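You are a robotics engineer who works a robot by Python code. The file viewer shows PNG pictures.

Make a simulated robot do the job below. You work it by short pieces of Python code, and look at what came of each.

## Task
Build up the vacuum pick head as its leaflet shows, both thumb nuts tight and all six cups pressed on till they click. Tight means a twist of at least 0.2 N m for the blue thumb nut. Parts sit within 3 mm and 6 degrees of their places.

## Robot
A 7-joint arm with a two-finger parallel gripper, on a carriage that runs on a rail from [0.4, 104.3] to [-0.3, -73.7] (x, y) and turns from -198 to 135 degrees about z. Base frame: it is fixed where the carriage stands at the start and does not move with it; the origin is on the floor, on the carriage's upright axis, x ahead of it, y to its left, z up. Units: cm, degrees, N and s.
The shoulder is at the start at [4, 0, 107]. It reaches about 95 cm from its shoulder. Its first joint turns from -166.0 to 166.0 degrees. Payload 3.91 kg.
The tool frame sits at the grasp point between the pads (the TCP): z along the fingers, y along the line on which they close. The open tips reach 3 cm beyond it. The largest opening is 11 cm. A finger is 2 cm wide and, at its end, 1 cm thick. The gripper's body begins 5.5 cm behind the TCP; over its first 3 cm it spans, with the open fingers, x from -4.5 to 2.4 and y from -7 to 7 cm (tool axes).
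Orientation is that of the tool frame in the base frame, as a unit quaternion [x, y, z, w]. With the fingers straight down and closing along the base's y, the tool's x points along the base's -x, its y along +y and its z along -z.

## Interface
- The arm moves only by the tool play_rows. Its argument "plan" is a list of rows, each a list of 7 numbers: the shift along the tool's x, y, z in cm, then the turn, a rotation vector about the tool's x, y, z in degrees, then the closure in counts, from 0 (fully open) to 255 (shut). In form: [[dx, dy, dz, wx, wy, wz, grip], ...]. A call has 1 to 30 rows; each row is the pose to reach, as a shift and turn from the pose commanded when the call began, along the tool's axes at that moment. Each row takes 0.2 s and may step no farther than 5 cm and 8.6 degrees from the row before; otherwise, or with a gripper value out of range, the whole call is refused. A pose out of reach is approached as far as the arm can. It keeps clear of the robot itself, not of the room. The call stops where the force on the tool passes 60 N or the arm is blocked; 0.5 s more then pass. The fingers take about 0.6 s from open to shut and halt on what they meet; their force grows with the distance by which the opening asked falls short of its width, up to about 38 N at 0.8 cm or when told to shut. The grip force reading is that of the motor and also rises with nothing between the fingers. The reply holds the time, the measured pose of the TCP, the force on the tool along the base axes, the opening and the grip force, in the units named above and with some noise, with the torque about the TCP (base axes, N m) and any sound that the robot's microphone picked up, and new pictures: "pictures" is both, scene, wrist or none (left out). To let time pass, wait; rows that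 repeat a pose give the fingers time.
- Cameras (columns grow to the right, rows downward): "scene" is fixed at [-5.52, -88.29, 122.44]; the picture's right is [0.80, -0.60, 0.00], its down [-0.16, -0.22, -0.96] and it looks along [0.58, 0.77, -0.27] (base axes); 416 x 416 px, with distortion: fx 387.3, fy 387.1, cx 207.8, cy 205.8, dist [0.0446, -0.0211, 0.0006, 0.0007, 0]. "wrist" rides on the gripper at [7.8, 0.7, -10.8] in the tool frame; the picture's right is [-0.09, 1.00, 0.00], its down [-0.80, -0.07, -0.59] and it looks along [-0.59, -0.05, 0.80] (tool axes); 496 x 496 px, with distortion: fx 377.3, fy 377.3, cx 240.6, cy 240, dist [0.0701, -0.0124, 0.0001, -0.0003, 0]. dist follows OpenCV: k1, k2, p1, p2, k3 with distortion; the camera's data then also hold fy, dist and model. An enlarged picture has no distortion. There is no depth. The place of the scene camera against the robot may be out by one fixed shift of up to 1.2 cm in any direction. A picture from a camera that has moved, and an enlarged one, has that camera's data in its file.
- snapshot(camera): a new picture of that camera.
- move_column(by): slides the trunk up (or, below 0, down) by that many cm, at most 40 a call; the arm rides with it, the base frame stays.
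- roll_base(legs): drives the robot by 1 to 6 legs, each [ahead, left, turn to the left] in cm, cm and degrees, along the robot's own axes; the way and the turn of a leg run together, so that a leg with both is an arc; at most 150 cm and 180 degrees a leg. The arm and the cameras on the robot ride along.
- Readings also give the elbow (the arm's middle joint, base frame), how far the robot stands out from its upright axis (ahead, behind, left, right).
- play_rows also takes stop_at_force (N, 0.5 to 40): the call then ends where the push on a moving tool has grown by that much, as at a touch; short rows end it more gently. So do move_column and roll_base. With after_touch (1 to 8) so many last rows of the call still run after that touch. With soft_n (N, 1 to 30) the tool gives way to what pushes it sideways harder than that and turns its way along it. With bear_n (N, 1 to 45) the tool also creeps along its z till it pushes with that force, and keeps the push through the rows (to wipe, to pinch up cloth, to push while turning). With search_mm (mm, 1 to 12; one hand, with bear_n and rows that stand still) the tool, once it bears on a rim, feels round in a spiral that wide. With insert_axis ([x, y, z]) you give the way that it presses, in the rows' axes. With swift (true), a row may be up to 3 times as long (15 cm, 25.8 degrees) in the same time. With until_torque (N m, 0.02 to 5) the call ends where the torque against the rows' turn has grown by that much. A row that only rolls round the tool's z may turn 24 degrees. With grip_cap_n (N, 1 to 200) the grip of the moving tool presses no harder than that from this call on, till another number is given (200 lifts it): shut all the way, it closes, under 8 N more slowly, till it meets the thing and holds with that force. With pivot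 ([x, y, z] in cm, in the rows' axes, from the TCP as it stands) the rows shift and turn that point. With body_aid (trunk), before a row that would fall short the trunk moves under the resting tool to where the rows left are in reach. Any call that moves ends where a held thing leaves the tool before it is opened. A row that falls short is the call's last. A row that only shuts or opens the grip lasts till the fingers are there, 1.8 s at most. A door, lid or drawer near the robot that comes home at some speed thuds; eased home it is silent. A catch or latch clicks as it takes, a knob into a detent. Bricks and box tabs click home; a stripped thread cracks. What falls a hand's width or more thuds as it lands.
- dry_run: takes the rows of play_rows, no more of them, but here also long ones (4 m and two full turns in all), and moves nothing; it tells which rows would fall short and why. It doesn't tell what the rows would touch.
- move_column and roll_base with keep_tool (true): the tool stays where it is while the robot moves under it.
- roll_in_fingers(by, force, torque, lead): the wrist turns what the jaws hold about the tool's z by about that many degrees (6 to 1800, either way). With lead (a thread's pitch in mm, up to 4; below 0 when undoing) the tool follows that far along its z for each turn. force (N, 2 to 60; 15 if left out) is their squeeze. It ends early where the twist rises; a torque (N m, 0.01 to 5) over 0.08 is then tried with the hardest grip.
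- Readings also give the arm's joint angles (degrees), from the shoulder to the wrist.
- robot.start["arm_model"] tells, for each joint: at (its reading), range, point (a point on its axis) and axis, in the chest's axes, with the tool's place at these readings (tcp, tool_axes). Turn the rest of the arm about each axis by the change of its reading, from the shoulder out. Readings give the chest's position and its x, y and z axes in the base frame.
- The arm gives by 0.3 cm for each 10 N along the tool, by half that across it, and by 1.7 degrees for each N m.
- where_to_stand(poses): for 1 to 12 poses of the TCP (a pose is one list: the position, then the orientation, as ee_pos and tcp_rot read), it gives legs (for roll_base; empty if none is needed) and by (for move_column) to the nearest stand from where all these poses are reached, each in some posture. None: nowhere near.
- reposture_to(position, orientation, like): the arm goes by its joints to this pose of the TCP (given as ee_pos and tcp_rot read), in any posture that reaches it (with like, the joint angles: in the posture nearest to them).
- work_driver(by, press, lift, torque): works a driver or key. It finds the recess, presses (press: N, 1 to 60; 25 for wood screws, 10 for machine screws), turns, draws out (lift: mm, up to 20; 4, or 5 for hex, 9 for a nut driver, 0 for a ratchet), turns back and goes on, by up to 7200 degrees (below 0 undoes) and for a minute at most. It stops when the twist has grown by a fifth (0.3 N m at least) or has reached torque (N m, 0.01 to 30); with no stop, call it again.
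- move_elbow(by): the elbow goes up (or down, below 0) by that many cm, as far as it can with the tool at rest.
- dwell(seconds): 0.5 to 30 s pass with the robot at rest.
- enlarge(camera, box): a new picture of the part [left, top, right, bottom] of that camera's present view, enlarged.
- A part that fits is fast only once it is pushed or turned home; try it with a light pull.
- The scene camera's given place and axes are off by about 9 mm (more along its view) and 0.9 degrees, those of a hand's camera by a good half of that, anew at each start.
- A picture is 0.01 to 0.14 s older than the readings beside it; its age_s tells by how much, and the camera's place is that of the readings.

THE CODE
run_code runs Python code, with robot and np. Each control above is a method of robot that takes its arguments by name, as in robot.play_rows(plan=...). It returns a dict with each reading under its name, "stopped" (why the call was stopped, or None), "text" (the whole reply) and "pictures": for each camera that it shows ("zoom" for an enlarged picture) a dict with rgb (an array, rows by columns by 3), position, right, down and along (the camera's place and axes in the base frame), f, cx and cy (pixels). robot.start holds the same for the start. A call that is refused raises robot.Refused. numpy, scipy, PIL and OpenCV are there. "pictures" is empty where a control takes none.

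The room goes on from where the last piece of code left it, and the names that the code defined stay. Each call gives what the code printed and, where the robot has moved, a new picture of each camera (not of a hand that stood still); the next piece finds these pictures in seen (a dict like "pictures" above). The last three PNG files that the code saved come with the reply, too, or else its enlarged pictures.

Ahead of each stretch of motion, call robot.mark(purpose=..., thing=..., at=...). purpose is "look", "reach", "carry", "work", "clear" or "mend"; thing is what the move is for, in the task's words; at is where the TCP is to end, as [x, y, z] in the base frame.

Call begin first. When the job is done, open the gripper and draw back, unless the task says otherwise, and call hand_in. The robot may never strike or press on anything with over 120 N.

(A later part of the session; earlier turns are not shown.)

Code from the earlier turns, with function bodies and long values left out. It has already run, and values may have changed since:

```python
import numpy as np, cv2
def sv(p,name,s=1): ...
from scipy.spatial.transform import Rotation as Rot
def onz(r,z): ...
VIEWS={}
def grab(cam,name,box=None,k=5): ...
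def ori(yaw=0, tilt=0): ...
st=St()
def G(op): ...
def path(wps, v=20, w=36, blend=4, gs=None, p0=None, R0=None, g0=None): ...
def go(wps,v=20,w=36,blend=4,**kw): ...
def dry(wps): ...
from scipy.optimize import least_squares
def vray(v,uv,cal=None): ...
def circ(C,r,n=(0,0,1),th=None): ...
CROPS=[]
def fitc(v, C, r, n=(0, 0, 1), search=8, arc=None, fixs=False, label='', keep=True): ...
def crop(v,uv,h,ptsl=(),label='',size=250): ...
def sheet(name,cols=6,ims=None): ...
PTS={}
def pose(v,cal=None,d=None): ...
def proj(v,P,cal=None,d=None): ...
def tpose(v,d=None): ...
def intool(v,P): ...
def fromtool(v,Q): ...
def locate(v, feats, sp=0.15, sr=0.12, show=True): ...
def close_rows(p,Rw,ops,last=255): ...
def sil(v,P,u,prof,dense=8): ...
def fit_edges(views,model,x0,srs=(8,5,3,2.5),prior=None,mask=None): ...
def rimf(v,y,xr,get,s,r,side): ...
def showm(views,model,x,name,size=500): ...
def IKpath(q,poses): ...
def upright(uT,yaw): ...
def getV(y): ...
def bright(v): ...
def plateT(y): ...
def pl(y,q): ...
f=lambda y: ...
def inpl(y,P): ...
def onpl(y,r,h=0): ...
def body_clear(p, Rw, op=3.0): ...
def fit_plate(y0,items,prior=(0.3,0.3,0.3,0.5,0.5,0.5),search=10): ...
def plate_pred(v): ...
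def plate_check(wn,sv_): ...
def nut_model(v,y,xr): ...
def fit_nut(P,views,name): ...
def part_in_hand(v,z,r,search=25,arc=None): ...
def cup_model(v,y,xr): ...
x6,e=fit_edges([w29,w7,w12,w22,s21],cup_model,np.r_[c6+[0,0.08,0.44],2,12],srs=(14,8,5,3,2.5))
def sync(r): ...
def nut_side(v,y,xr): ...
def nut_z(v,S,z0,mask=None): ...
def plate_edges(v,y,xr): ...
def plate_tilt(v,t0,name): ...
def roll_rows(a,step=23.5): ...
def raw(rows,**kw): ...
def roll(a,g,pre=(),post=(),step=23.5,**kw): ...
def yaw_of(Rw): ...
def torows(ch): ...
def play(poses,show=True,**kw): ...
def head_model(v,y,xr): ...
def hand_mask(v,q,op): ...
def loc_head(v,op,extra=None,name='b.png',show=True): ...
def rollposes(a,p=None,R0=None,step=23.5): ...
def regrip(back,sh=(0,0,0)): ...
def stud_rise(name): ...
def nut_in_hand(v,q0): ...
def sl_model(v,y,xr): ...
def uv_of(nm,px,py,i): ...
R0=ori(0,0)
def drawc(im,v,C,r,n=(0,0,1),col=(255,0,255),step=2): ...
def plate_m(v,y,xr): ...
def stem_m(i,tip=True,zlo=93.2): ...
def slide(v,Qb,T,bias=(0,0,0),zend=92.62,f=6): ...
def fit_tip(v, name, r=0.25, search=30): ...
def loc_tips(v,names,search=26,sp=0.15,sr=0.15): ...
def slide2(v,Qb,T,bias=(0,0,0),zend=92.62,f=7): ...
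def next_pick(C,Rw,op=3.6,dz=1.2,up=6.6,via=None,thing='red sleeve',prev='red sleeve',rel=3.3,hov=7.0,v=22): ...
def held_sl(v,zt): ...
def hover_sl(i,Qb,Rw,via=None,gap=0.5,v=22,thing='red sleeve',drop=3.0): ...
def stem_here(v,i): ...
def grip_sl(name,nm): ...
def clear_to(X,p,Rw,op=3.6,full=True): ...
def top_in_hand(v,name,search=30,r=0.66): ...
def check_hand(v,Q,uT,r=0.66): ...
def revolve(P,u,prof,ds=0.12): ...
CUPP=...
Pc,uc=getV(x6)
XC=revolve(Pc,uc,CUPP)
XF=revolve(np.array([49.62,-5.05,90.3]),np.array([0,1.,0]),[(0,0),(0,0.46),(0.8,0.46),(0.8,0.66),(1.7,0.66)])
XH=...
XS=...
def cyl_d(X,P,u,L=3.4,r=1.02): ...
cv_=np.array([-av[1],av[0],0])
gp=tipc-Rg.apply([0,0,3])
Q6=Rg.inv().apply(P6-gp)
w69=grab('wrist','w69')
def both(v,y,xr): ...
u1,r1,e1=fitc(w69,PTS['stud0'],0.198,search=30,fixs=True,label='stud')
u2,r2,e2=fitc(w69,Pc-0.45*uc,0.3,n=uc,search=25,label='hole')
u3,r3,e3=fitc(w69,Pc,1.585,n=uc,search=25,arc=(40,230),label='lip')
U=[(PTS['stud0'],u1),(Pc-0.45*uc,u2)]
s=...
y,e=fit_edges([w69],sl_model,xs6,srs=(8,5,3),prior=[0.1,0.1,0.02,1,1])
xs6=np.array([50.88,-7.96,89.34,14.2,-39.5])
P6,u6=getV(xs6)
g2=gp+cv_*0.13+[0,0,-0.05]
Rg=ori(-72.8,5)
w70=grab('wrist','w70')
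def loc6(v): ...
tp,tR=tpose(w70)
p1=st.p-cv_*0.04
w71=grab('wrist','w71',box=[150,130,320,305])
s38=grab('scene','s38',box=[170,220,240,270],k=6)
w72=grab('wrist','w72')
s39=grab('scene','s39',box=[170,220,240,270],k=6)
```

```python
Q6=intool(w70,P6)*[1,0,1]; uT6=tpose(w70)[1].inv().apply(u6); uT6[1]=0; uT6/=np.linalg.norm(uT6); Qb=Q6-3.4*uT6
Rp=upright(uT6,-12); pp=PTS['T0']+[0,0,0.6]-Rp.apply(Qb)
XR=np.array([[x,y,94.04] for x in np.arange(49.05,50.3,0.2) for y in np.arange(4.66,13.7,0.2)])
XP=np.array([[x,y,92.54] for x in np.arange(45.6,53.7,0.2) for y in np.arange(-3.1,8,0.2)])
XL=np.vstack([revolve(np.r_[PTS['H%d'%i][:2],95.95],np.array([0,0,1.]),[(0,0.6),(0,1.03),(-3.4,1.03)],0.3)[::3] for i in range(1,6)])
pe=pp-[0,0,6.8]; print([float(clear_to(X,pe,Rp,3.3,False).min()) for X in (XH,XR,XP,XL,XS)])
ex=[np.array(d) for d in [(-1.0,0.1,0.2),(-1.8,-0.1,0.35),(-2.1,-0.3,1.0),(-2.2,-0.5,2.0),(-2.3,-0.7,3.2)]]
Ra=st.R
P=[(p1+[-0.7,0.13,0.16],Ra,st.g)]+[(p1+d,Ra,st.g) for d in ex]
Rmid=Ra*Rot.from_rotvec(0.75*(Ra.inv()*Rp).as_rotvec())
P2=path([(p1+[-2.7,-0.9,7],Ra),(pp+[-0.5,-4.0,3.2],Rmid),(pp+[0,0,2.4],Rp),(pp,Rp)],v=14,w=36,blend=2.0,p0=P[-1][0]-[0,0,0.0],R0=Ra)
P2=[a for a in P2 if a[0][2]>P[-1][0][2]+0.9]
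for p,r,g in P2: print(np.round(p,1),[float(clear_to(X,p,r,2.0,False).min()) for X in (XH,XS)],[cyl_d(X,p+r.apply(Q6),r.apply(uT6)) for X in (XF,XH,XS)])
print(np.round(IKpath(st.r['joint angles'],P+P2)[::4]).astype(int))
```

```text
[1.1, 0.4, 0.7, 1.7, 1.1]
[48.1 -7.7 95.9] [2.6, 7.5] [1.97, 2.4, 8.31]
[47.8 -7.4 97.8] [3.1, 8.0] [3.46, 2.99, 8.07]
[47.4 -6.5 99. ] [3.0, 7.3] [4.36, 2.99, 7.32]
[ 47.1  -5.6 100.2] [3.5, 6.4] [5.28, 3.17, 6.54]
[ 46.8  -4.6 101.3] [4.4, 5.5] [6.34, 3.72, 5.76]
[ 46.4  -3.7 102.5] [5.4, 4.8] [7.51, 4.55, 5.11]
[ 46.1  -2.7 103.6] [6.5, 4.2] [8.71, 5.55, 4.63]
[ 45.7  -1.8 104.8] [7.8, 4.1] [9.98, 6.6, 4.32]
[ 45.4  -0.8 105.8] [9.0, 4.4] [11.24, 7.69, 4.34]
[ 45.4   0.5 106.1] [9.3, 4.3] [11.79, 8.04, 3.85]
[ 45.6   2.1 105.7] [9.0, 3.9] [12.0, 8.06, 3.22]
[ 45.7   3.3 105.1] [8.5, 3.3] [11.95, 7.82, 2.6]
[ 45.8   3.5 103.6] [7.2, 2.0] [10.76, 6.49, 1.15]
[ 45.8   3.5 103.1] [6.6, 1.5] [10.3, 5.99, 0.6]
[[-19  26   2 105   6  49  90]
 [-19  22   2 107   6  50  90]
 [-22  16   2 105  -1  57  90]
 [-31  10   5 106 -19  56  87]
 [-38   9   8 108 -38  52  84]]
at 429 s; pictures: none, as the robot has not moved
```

```python
Rp=upright(uT6,0); pp=PTS['T0']+[0,0,0.7]-Rp.apply(Qb); pe=pp-[0,0,6.9]; print([float(clear_to(X,pe,Rp,3.3,False).min()) for X in (XH,XR,XP,XL,XS)])
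Rmid=Ra*Rot.from_rotvec(0.78*(Ra.inv()*Rp).as_rotvec())
P2=path([(p1+[-2.7,-0.9,7],Ra),(pp+[-0.5,-4.0,3.0],Rmid),(pp+[0,0,2.4],Rp),(pp,Rp)],v=12,w=36,blend=2.0,p0=P[-1][0],R0=Ra)
P2=[a for a in P2 if a[0][2]>P[-1][0][2]+0.9]
robot.mark(purpose='carry',thing='red sleeve',at=list(map(float,pp)))
play(P+P2)
w73=grab('wrist','w73'); s40=grab('scene','s40',box=[130,165,270,275],k=6); CROPS.clear()
loc_tips(w73,['T1','T3','T4','T2',('stud0',0.198)]); sheet('b.png'); sv(s40.img,'c.png'); sv(w73.img,'a.png',0.5)
```

```text
[0.8, 0.8, 0.7, 2.0, 1.1]
t 433.7 cmd [ 45.73   3.15 103.17] meas [ 45.45   3.13 103.32] ee [45.27, 3.15, 103.23] drot [ 0.05 -0.06 -0.09] F [-0.1, 0.8, 0.5] M [0.02, 0.0, 0.05] open 1.89 18.1 q [-36.6, 8.3, 9.0, 114.8, -44.6, 38.7, 76.5] None
skip T3 1.54
w73 d [-0.05 -0.01  0.03  0.11  0.02  0.12] true [ 45.4    3.12 103.35] rot [  0.17 -36.07  -0.02] T1[-1.   0.2] T4[1.5 0.1] stud0[-0.1 -0.4]
at 434 s; pictures: scene, wrist, b.png, c.png, a.png
```

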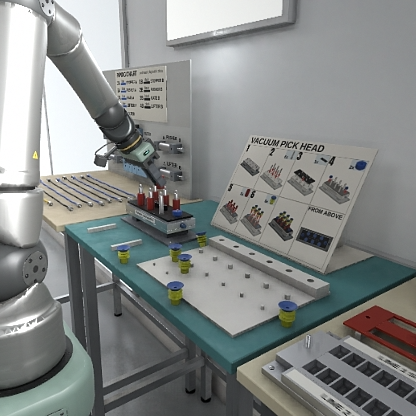

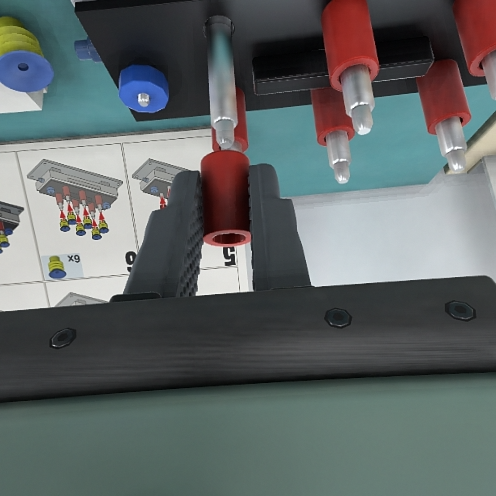

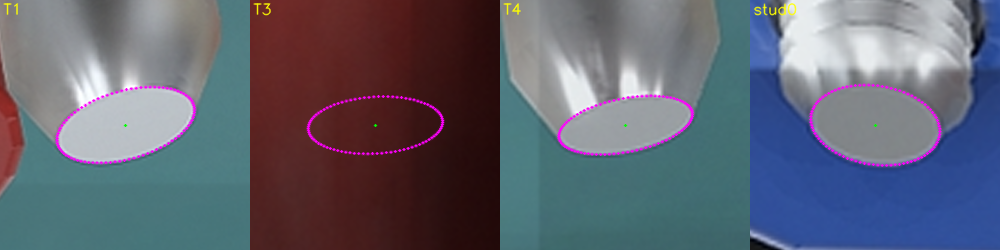

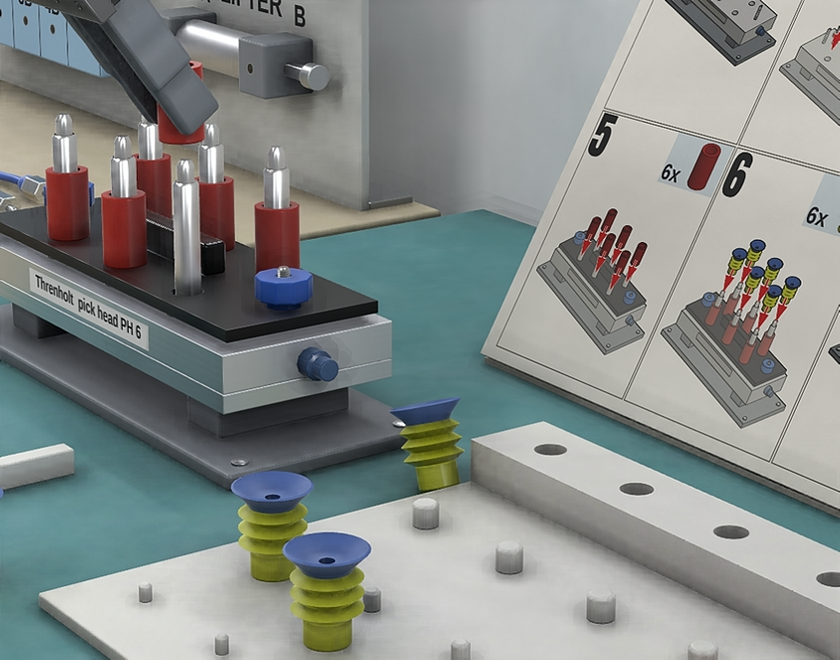

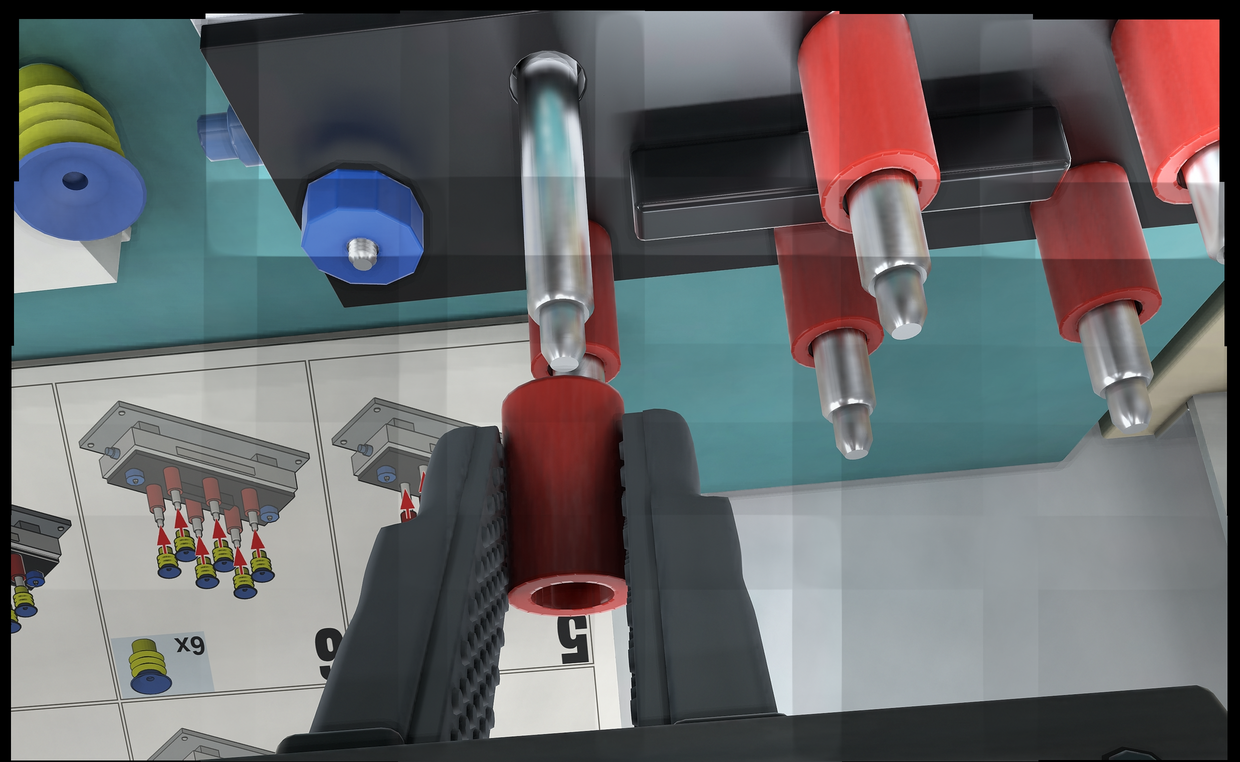

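```python
def sl_held_m(v,y,xr):
    P,u=getV(y); L=[]
    if v.cam=='wrist':
        L=[rimf(v,y,xr,getV,0,0.66,1),sil(v,P,u,[(-3.35,-2.9,1.03,1.03),(-0.5,-0.05,1.03,1.03)],dense=20),rimf(v,y,xr,getV,-3.4,1.0,-1)]
    else:
        X,T=sil(v,P,u,[(-3.35,-2.6,1.03,1.03)],dense=20); Xr=sil(v,*getV(xr),[(-3.35,-2.6,1.03,1.03)],dense=20)[0]; q=proj(v,Xr); m=q[:,0]<q[:,0].mean()
        L=[(X[m],T[m]),rimf(v,y,xr,getV,-3.4,1.0,-1)]
    return np.vstack([l[0] for l in L]),np.vstack([l[1] for l in L])
y0=np.r_[fromtool(w73,Q6),0,0]
y,e=fit_edges([w73,s40],sl_held_m,y0,srs=(10,6,4,3,2.5),prior=[0.03,0.03,0.03,0.3,0.3]); Pt,ut=getV(y); print(y0,y,e,'bottom',Pt-3.4*ut)
showm([w73,s40],sl_held_m,y,'a.png',600)
CROPS.clear(); u,e=fit_tip(w73,'T0',search=16); print(onz(vray(w73,u),98.82),e)
CROPS.append(crop(s40,proj(s40,PTS['T0']-[0,0,0.5]),40,[proj(s40,circ(PTS['T0'],0.25))[::6],proj(s40,sil(s40,PTS['T0'],np.array([0,0,1.]),[(-2.5,-1.2,0.6,0.6)])[0])],'T0',250)); sheet('b.png')
```

```text
[ 46.91   3.12 103.1    0.     0.  ] [ 46.86   3.13 103.22  -1.09  -0.12] 0.31047044006736607 bottom [46.92  3.13 99.82]
[47.21  3.19 98.82] 0.13762922160281232
at 434 s; pictures: a.png, b.png
```

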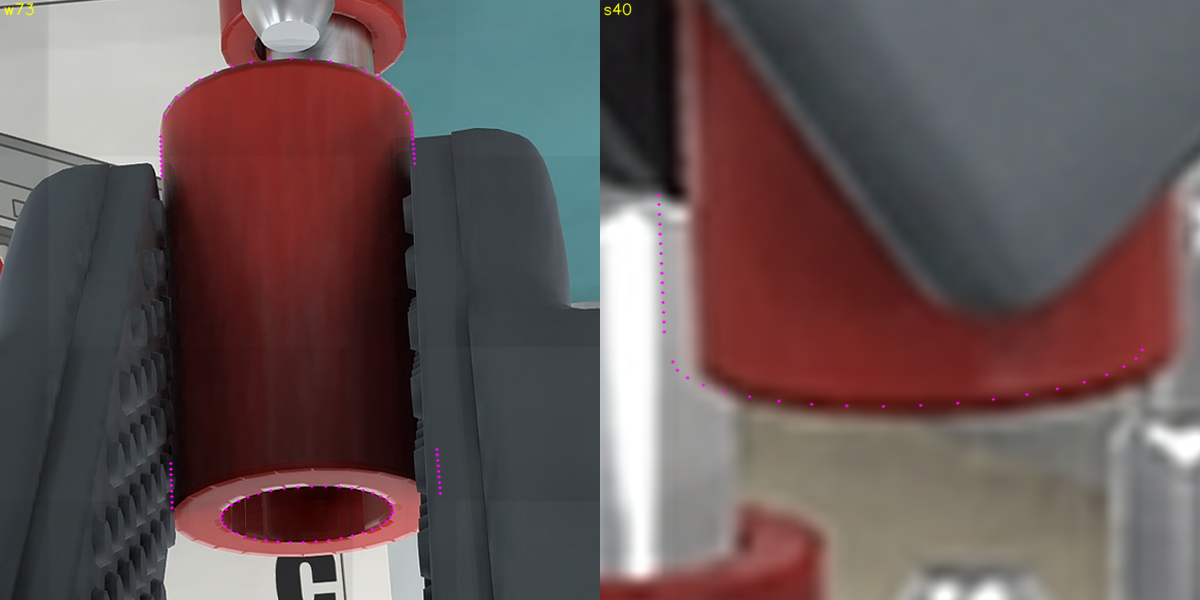

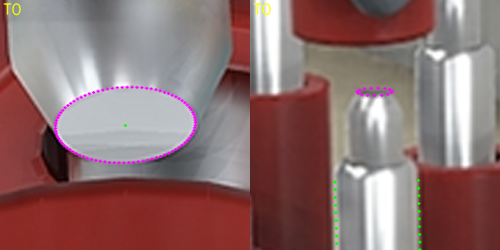

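```python
Qb=intool(w73,[47.08,3.13,99.7]); print(Qb)
r=slide(w73,Qb,np.array([47.22,3.17,98.82]),bias=(-0.09,0,0),zend=92.68)
w74=grab('wrist','w74'); CROPS.clear(); loc_tips(w74,['T0','T1','T3','T4',('stud0',0.198)]); print(fromtool(w74,Qb), tpose(w74)[0]-st.p); sheet('b.png')
```

```text
[ 0.79 -0.    3.94]
t 437.5 cmd [45.78  3.19 96.15] meas [45.64  3.26 96.24] ee [45.51, 3.14, 96.08] drot [ 0.01 -0.11 -0.18] F [-0.6, -1.5, 0.8] M [-0.02, 0.0, 0.0] open 1.89 17.8 q [-39.6, 14.5, 5.9, 119.7, -57.2, 31.5, 91.4] None
corr [0.05 0.04 0.  ] bottom z 92.62126297024527
w74 d [-0.04 -0.06 -0.06  0.    0.01 -0.01] true [45.59  3.2  96.18] rot [ -0.05 -36.14  -0.19] stud0[-0. -0.]
[47.28  3.19 92.53] [-0.18  0.01  0.03]
at 438 s; pictures: scene, wrist, b.png
```

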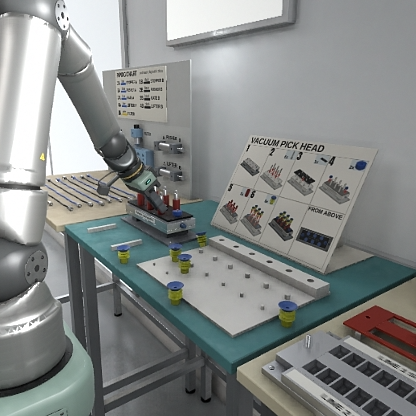

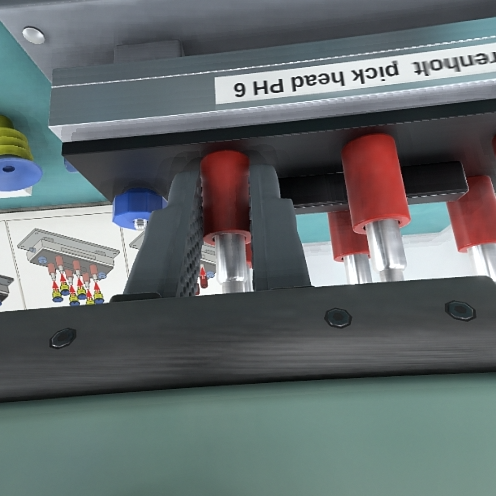

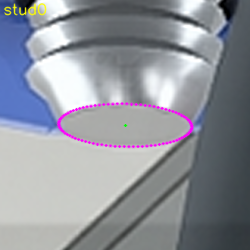

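```python
st.R=Rot.from_rotvec([0.0,-0.06,-0.12],degrees=True)*st.R; st.p=st.p+[-0.12,0.0,0.05]
ZL=1.7
gp=PTS['cup3']+[0,0,ZL]
wps=[(st.p+[-3.2,0,4.2],st.R,G(3.3)),(st.p+[-5,-4,4.8],ori(0,-26),G(4.0)),(gp+[0,0,6],R0,G(4.6)),(gp,R0,G(4.6))]
P=path(wps,v=16,w=36,blend=2.0,g0=G(3.3)); print(len(P),[min(clear_to(X,p,r,11*(1-g/255),False).min() for p,r,g in P) for X in (XS,XH,XL,XC)]); print(dry([a[:2] for a in wps]))
robot.mark(purpose='clear',thing='red sleeve',at=list(map(float,wps[0][0])))
play([(st.p,st.R,G(3.3))],show=False)
robot.mark(purpose='reach',thing='cup',at=list(map(float,gp)))
play(P)
w75=grab('wrist','w75'); s41=grab('scene','s41',box=[130,165,270,290],k=6); CROPS.clear()
u,rr,e=fitc(w75,PTS['cup3'],1.585,search=35,label='lip'); print(intool(w75,onz(vray(w75,u),PTS['cup3'][2])),rr,e); sheet('b.png'); sv(s41.img,'c.png'); sv(w75.img[600:1500,700:1600],'a.png',0.8)
```

```text
12 [np.float64(1.0), np.float64(1.4), np.float64(2.2), np.float64(9.0)]
every row is in reach
t 440.9 cmd [ 40.34 -14.95  92.01] meas [ 40.39 -14.89  91.95] ee [40.31, -14.91, 91.74] drot [0.13 0.28 0.17] F [-0.1, -0.4, -0.3] M [-0.01, 0.01, -0.02] open 4.58 0.0 q [-17.1, 10.3, -0.1, 126.1, 0.3, 43.8, 16.5] None
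[ 0.05 -0.05  1.64] 1.5903203743498908 0.2772505838027329
at 441 s; pictures: scene, wrist, b.png, c.png, a.png
```

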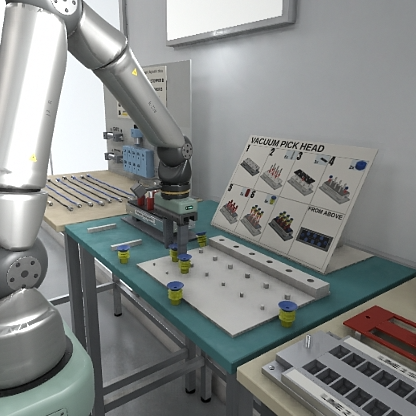

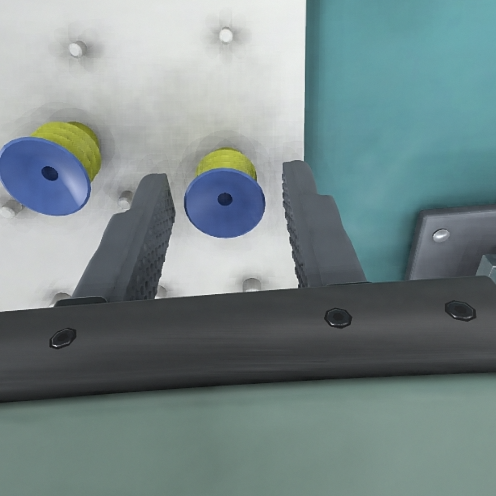

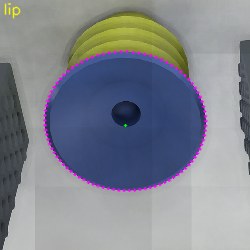

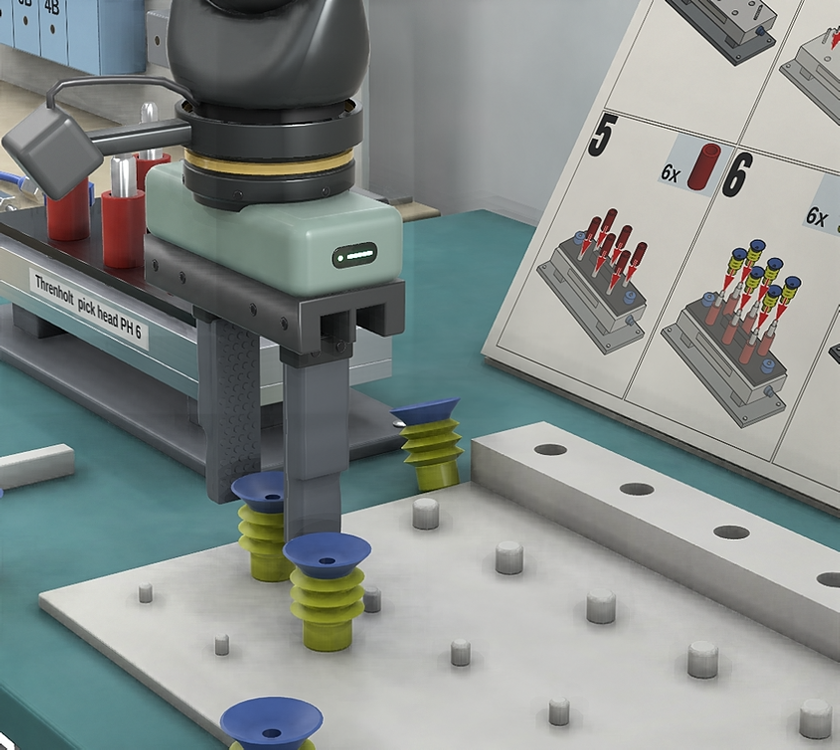

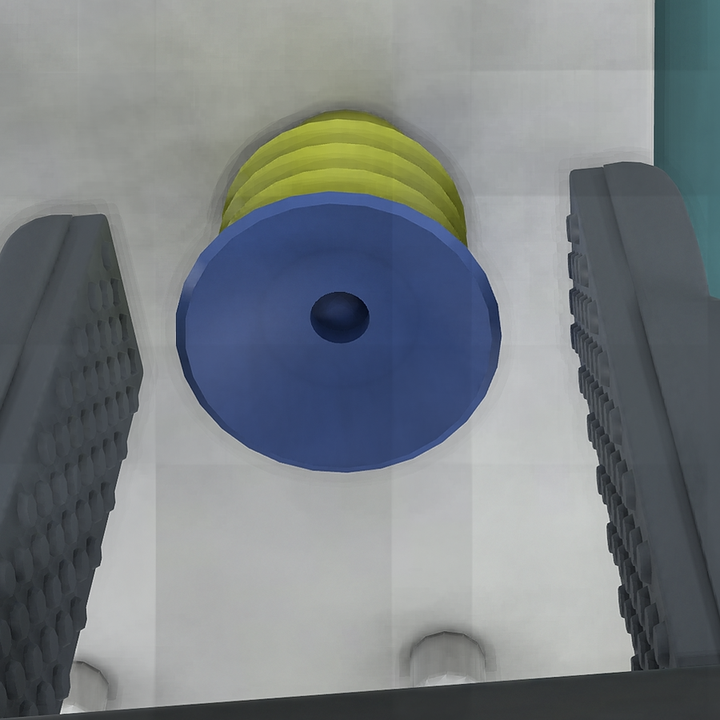

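```python
play(close_rows(st.p,st.R,[3.9,3.4,3.1,2.8,2.5],last=255))
w76=grab('wrist','w76',box=[150,120,310,280]); s42=grab('scene','s42',box=[150,225,215,290],k=6); CROPS.clear()
u,rr,e=fitc(w76,PTS['cup3'],1.585,search=25,label='lip'); print(intool(w76,onz(vray(w76,u),PTS['cup3'][2])),rr,e)
sv(np.hstack([w76.img[:780],cv2.resize(s42.img,(780,780),interpolation=cv2.INTER_CUBIC)]),'a.png')
```

```text
t 442.7 cmd [ 40.34 -14.95  92.01] meas [ 40.35 -14.9   92.08] ee [40.3, -14.92, 91.77] drot [-0.13  0.02  0.27] F [0.0, 0.5, -0.1] M [0.01, 0.01, -0.02] open 2.99 38.2 q [-17.3, 10.2, -0.1, 126.2, -0.1, 43.5, 17.0] ['mean force: [-0.09, -0.16, 0.13]']
[-0.02 -0.01  1.76] 1.6020531301454826 0.3507871217737494
at 443 s; pictures: scene, wrist, a.png
```

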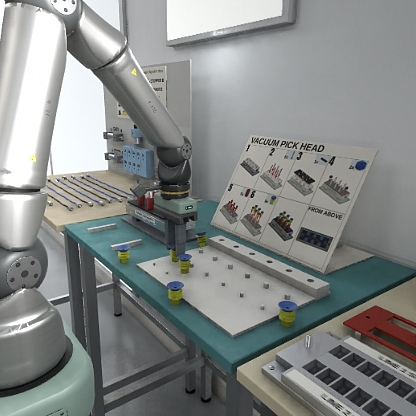

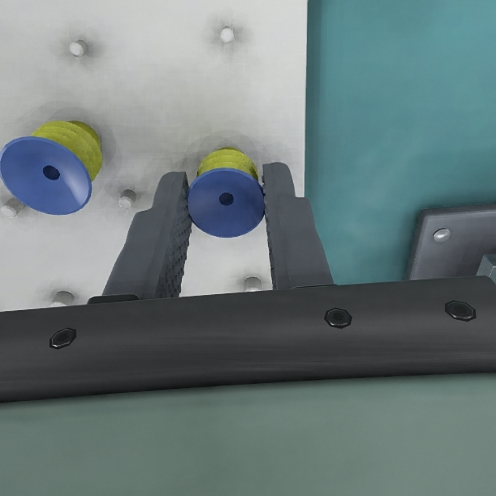

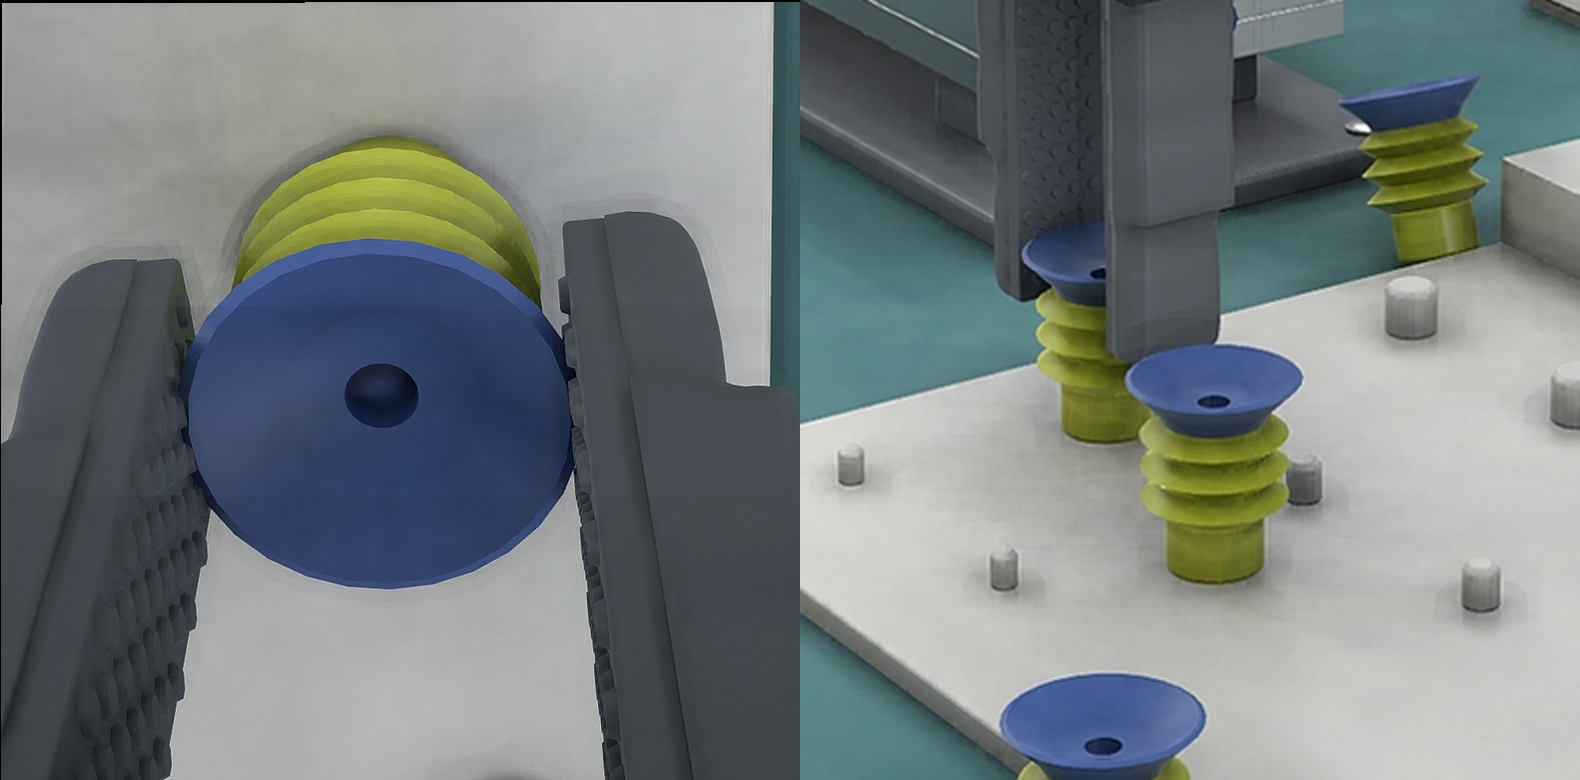

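```python
CP=dict(s=[-1.02,-1.66,-2.3,-3.55],r=[1.34,1.34,1.34,0.9],h=-0.45,R=1.595)
def arc_pts(v,P,u,Pr,ur,s,r,half,n):
    w=pose(v)[0]-(Pr+ur*s); w-=u*(w@u); w/=np.linalg.norm(w); b=np.cross(u,w); th=np.radians(np.linspace(-half,half,n))
    X=P+u*s+r*(np.outer(np.cos(th),w)+np.outer(np.sin(th),b)); return X,np.cross(u,X-P-u*s)
def cupm(v,y,xr,cp=None):
    cp=cp or CP; P,u=getV(y); Pr,ur=getV(xr); L=[]
    if v.cam=='wrist':
        X,T=arc_pts(v,P,u,Pr,ur,0,cp['R'],177,60); k=abs(np.cos(np.radians(np.linspace(-177,177,60))))>0.42; L.append((X[k],T[k]))
        L.append(arc_pts(v,P,u,Pr,ur,cp['h'],0.3,170,20))
        for s,r,hf in zip(cp['s'],cp['r'],(50,55,60,18)): L.append(arc_pts(v,P,u,Pr,ur,s,r,hf,22 if hf>30 else 8))
    else:
        L.append(sil(v,P,u,[(-3.5,-2.85,0.9,0.9)],dense=16)); L.append(arc_pts(v,P,u,Pr,ur,cp['s'][3],0.89,70,14))
    return np.vstack([l[0] for l in L]),np.vstack([l[1] for l in L])
def calm(v,y,xr):
    return cupm(v,np.r_[y[:2],90.3,0,0],np.r_[xr[:2],90.3,0,0],dict(s=y[2:6],r=[y[6]]*3+[0.9],h=y[7],R=y[8]))
w75.d=np.zeros(6)
y,e=fit_edges([w75],calm,np.r_[40.34,-14.95,CP['s'],1.34,-0.45,1.595],srs=(7,5,3,2.5)); print(np.round(y,3).tolist(),e)
CP=dict(s=list(y[2:6]),r=[y[6]]*3+[0.9],h=y[7],R=y[8])
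w76.d=np.zeros(6); y2,e=fit_edges([w76],cupm,np.r_[40.34,-14.95,90.35,0,0],srs=(10,6,4,3,2.5)); print(y2,e)
Pl,ul=getV(y2); Ql=intool(w76,Pl); uT=tpose(w76)[1].inv().apply(ul); print(Ql,uT)
showm([w76],cupm,y2,'a.png',700)
```

```text
[40.339, -14.939, -1.047, -1.648, -2.249, -3.587, 1.344, -0.451, 1.591] 0.2431430827299364
[ 40.32 -14.9   90.41  -0.16  -0.09] 0.2324789103407641
[0.03 0.   1.67] [ 0. -0. -1.]
at 443 s; pictures: a.png
```

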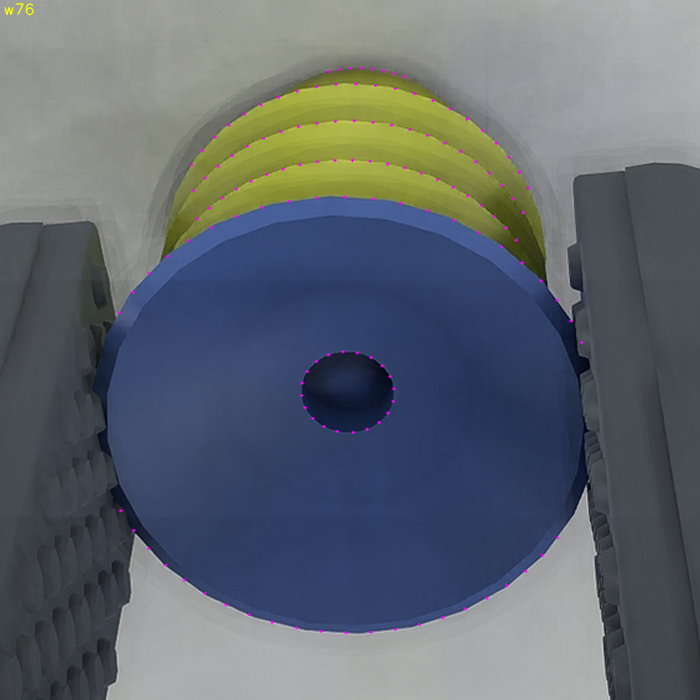

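```python
HC_=3.6
def cup_in_hand(v,Ql,uT,srs=(10,6,4,3,2.5)):
    tp,tR=tpose(v); u=tR.apply(uT); y0=np.r_[fromtool(v,Ql),np.degrees(np.arctan2(u[0],u[2])),np.degrees(np.arctan2(u[1],u[2]))]
    y,e=fit_edges([v],cupm,y0,srs=srs); Pl,ul=getV(y); q=proj(v,cupm(v,y,y)[0]); CROPS.append(crop(v,(q.max(0)+q.min(0))/2,(q.max(0)-q.min(0)).max()*0.62,[q],'cup',250))
    Ql=intool(v,Pl); uT=tR.inv().apply(ul); print('cup in hand',Ql,np.round(uT,3).tolist(),'tilt',y[3:],'neck',Pl-HC_*ul,round(e,2)); return Ql,uT
Qb=Ql-HC_*uT
hover_sl(5,Qb,R0,via=[(st.p+[0,0,6.5],R0),(np.array([45,-2.5,107]),R0)],thing='cup')
w77=grab('wrist','w77'); CROPS.clear(); loc_tips(w77,['T1','T2','T4',('stud1',0.198)]); Ql,uT=cup_in_hand(w77,Ql,uT); Qb=Ql-HC_*uT; print(tpose(w77)[0]-st.p,PTS['T5']); sheet('b.png')
s43=grab('scene','s43',box=[130,160,200,215],k=6); sv(s43.img,'c.png',2)
```

```text
least gap over stems 0.47 13
t 445.8 cmd [ 52.1   15.12 104.59] meas [ 52.18  15.08 104.65] ee [52.07, 15.03, 104.49] drot [-0.1  -0.13  0.18] F [0.7, -0.2, -0.7] M [-0.02, 0.0, 0.0] open 2.99 37.7 q [-36.7, 39.6, 7.7, 58.3, -5.0, 82.4, 43.0] None
w77 d [-0.07 -0.05  0.03  0.04  0.02 -0.11] true [ 52.1   15.02 104.68] rot [-0.05 -0.11  0.06] T1[-2.5 -0.5] T2[0.2 0.4] T4[ 3.2 -0.7] stud1[-0.1  0.7]
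cup in hand [0.03 0.   1.67] [0.003, -0.004, -1.0] tilt [-0.28 -0.16] neck [52.09 15.03 99.41] 0.19
[ 0.   -0.09  0.09] [52.08 15.13 98.82]
at 446 s; pictures: scene, wrist, b.png, c.png
```

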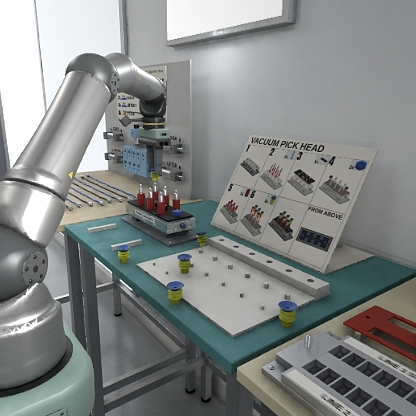

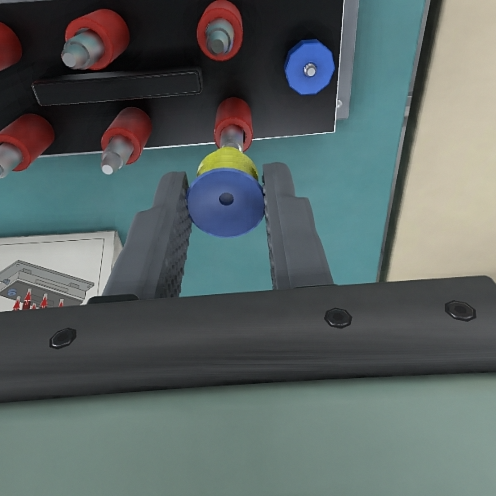

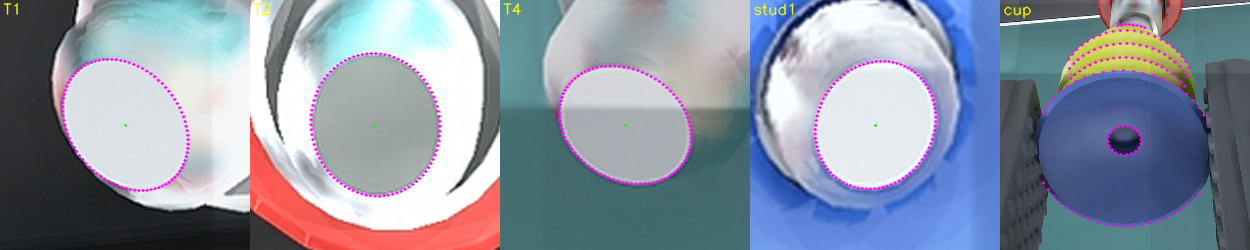

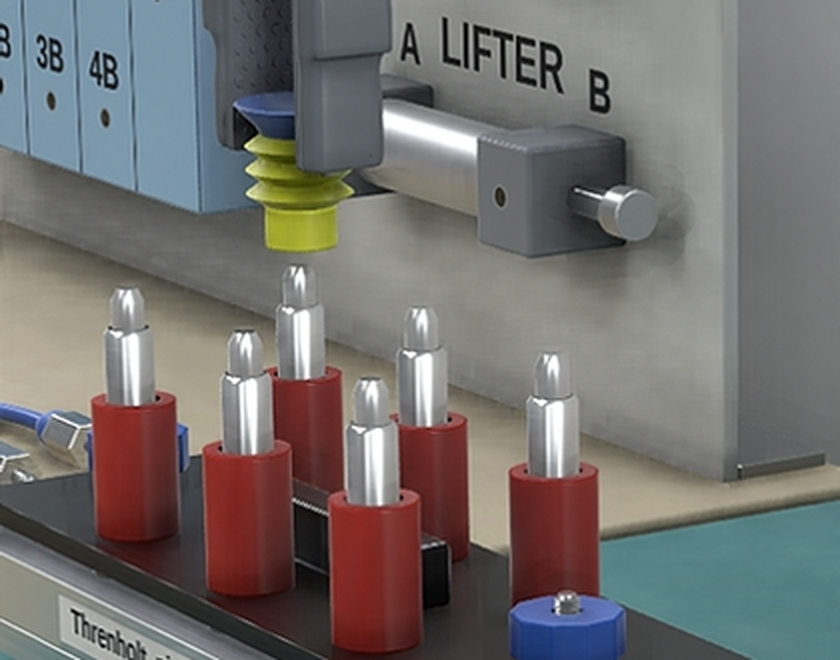

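```python
def cup_down(v,Qb,T,gain=0.65,f=4,zend=97.55,bias=(0,0,0)):
    b=fromtool(v,Qb); e=(T-b)*gain+bias; e[2]=0; p=st.p+e; tot=b[2]-zend; z0=st.mp[2]
    dzs=[0.08,0.3]+list(np.arange(0.55,tot-0.1,0.25))+[tot]
    robot.mark(purpose='work',thing='cup',at=list(map(float,p-[0,0,tot])))
    r=play([(p+[0,0,-dz],st.R,st.g) for dz in dzs],stop_at_force=f); print('corr',e,'neck z',b[2]-(z0-st.mp[2])); return r
r=cup_down(w77,Qb,np.array([52.08,15.15,98.82]))
w78=grab('wrist','w78'); CROPS.clear(); loc_tips(w78,['T1','T2','T4',('stud1',0.198)]); Ql2,uT2=cup_in_hand(w78,Ql,uT); print(tpose(w78)[0]-st.p); sheet('b.png')
s44=grab('scene','s44',box=[130,160,200,215],k=6); sv(s44.img,'c.png',2)
```

```text
t 448.0 cmd [ 52.09  15.19 103.12] meas [ 52.19  15.12 103.12] ee [51.94, 15.15, 102.94] drot [-0.24  0.01  0.17] F [-0.4, -0.6, -1.9] M [-0.11, 0.04, 0.01] open 2.99 37.6 q [-36.8, 40.0, 7.6, 59.9, -5.1, 80.5, 43.2] ['heard: snap', "stopped in row 8: the force on the tool changed by as much as was asked; the commanded pose now lies on the row's line, as far along as the tool got"]
corr [-0.01  0.08  0.  ] neck z 97.88205645563617
w78 d [-0.1   0.04  0.02  0.04  0.03 -0.11] true [ 52.09  15.16 103.15] rot [-0.19  0.04  0.06] T1[-2.6 -0.3] T2[0.3 0.2] T4[ 3.2 -0.8] stud1[-0.2  0.8]
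cup in hand [ 0.03 -0.    1.67] [0.002, -0.004, -1.0] tilt [-0.05 -0.02] neck [52.06 15.16 97.88] 0.2
[-0.   -0.03  0.02]
at 448 s; pictures: scene, wrist, b.png, c.png
```

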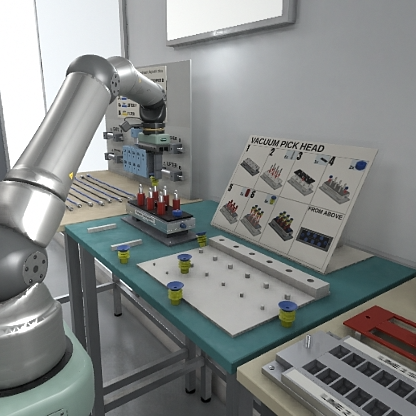

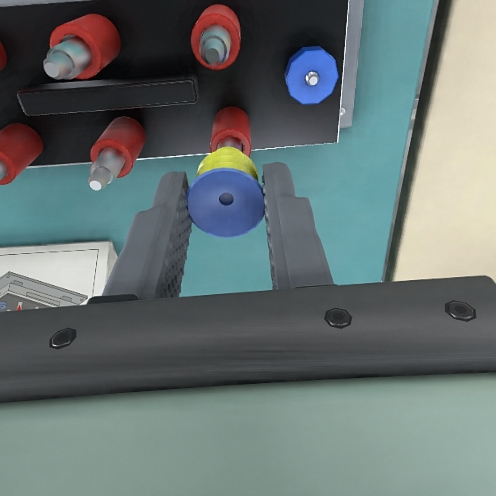

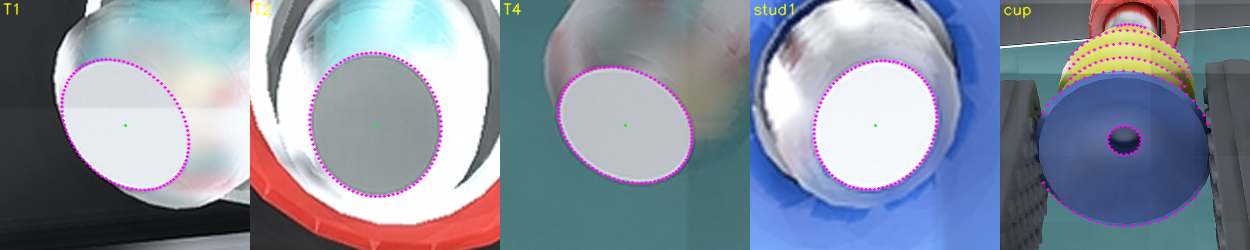

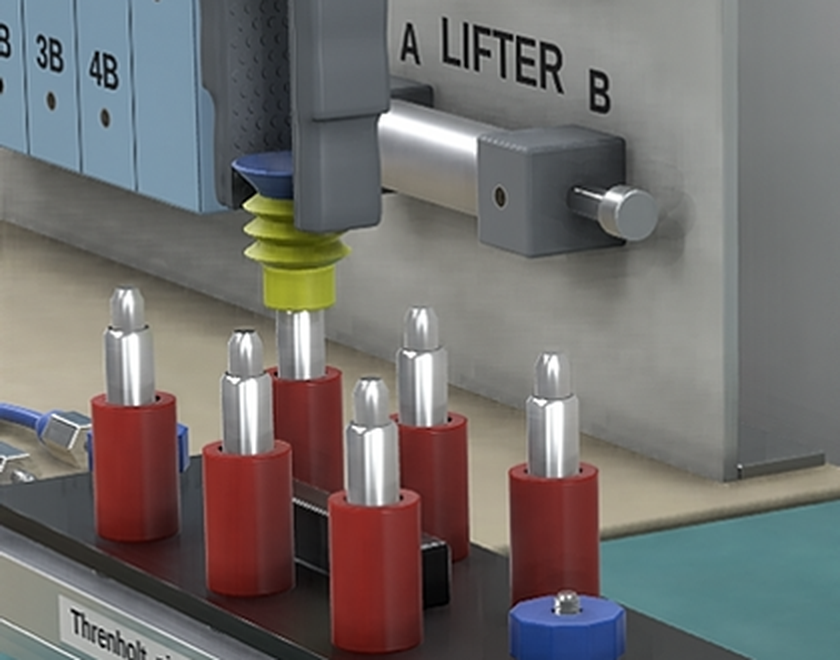

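```python
def pull(dz=0.12,n=4):
    p=st.p.copy(); robot.mark(purpose='work',thing='cup',at=list(map(float,p+[0,0,dz])))
    r=play([(p+[0,0,dz],st.R,st.g)]*n); return r
r=pull(0.1)
```

```text
t 448.9 cmd [ 52.09  15.19 103.22] meas [ 52.19  15.11 103.12] ee [51.94, 15.15, 102.94] drot [-0.23  0.01  0.18] F [0.1, -1.4, -5.8] M [-0.07, 0.03, 0.02] open 2.99 38.1 q [-36.8, 40.0, 7.6, 60.0, -5.1, 80.4, 43.2] ['mean force: [-0.41, -0.74, -4.33]']
at 449 s; pictures: scene, wrist
```

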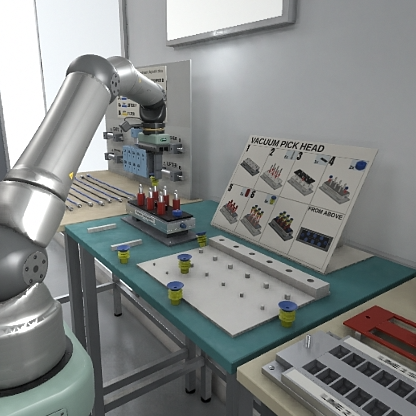

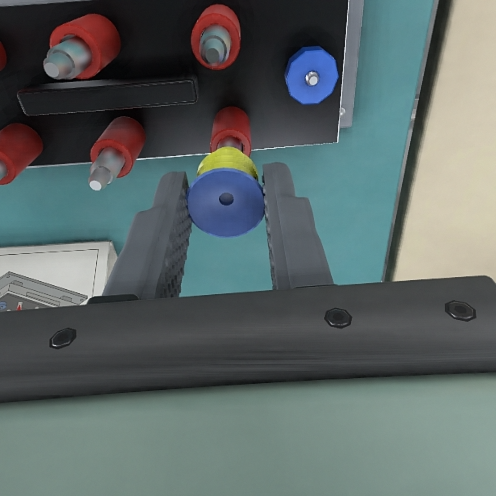

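```python
y,e=fit_edges([VIEWS['w73'],VIEWS['s42'],VIEWS['s40']],cup_model,x6,srs=(10,6,4,3,2.5),prior=[0.05,0.05,0.03,1,1]); print(x6,y,e)
showm([VIEWS['w73'],VIEWS['s42'],VIEWS['s40']],cup_model,y,'a.png',400)
x6n=y; Pc,uc=getV(x6n)
XK=np.array([[x,y_,88.6] for x in np.arange(52.3,56.4,0.2) for y_ in np.arange(-16,-11.6,0.2)])
XC5=revolve(np.r_[PTS['T5'][:2],101.48],np.array([0,0,1.]),CUPP,0.3)[::3]
def align(u,yaw,frac=1.0):
    c=np.cross([0,0,1],u); c*=np.arcsin(np.linalg.norm(c))/np.linalg.norm(c); return Rot.from_rotvec(c*frac)*ori(yaw,0)
for yw in (0,20,40,60,80):
    Rg=align(uc,yw); g=Pc+uc*1.8
    print(yw,[float(min(clear_to(X,g+uc*h,Rg,4.4,False).min() for h in (0,2,4))) for X in (XS,XH,XL,XF,XK)],np.round(IKpath(st.r['joint angles'],path([(g+uc*12,Rg),(g,Rg)]))[-1]).astype(int))
```

```text
[51.72 -9.35 89.78  3.16 20.5 ] [51.7  -9.38 89.7   2.01 21.55] 0.38820133042435784
0 [2.2, 0.0, 2.6, 0.5, 0.8] [-28  32  -1  95 -19  66  37]
20 [1.8, 0.2, 2.2, 0.3, 0.7] [-25  32   3  95 -21  66  19]
40 [1.1, 0.0, 3.0, 0.2, 0.6] [-22  32   7  95 -24  67   0]
60 [1.9, 0.9, 3.4, 0.9, 0.6] [-19  33  11  95 -26  68 -18]
80 [2.4, 1.2, 3.8, 2.1, 0.7] [-16  33  15  95 -28  69 -36]
at 449 s; pictures: a.png
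```

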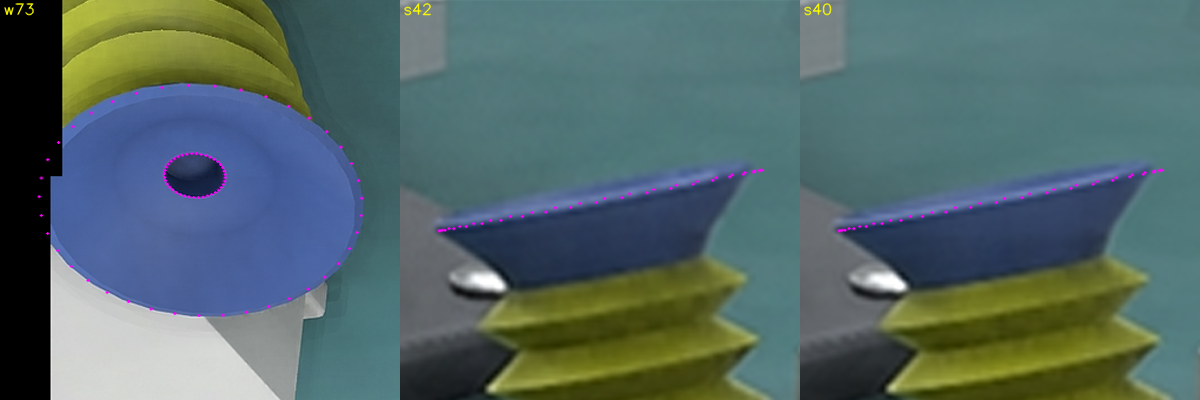

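```python
x6n=np.array([51.66,-9.36,89.76,2.0,20.5]); Pc,uc=getV(x6n)
Rg=align(uc,82); gp=Pc+uc*1.8
def release_cup(wps,at,v=18,w=40,blend=2.0,thing='cup',chk=()):
    p=st.p+[0,0,-0.13]
    P=path([(p+[0,0,3.6],st.R,G(4.4))]+wps,v=v,w=w,blend=blend,p0=p,g0=G(4.4))
    cl=[float(min(clear_to(X,a,r,11*(1-g/255),False).min() for a,r,g in P)) for X in chk]; print(len(P),cl); assert not cl or min(cl)>0.35
    robot.mark(purpose='clear',thing='cup',at=list(map(float,p+[0,0,3.6])))
    play([(p,st.R,st.g),(p,st.R,G(4.4))],show=False)
    robot.mark(purpose='reach',thing=thing,at=list(map(float,at)))
    return play(P)
wps=[(np.array([51.8,0.0,105.3]),align(uc,55,0.65),G(4.4)),(gp+uc*9,Rg,G(4.4)),(gp+uc*3.2,Rg,G(4.4))]
print(dry([a[:2] for a in wps]+[(gp,Rg)]))
release_cup(wps,gp,chk=(XS,XH,XC5,XL))
w79=grab('wrist','w79'); s45=grab('scene','s45',box=[130,160,240,270],k=6); CROPS.clear()
locate(w79,[('rack5',0.695),('rack4',0.695),('rack3',0.695),('cup2',1.59)])
y,e=fit_edges([w79],cupm,x6n,srs=(16,10,6,4,3,2.5)); print(y,e); showm([w79],cupm,y,'a.png',600); print(intool(w79,y[:3]),tpose(w79)[1].inv().apply(getV(y)[1]),tpose(w79)[0]-st.p); sv(s45.img,'c.png',1.3)
```

```text
every row is in reach
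16 [2.7, 3.0, 0.6, 4.2]
t 453.3 cmd [51.82 -7.61 94.44] meas [52.03 -7.53 94.56] ee [51.75, -7.7, 94.24] drot [-0.18 -0.22  0.06] F [-0.3, -0.8, 0.2] M [0.03, -0.03, -0.01] open 4.38 0.0 q [-17.0, 31.5, 15.1, 92.2, -25.9, 71.9, -39.9] None
w79 d [-0.11 -0.02 -0.02  0.    0.01 -0.01] true [51.92 -7.56 94.54] rot [-15.79  16.17  81.04] rack5[ 0. -0.]
[51.57 -9.33 89.95  0.81 19.83] 0.1927815140616268
[0.06 0.2  4.93] [ 0.02  0.01 -1.  ] [0.1  0.05 0.1 ]
at 453 s; pictures: scene, wrist, a.png, c.png
```

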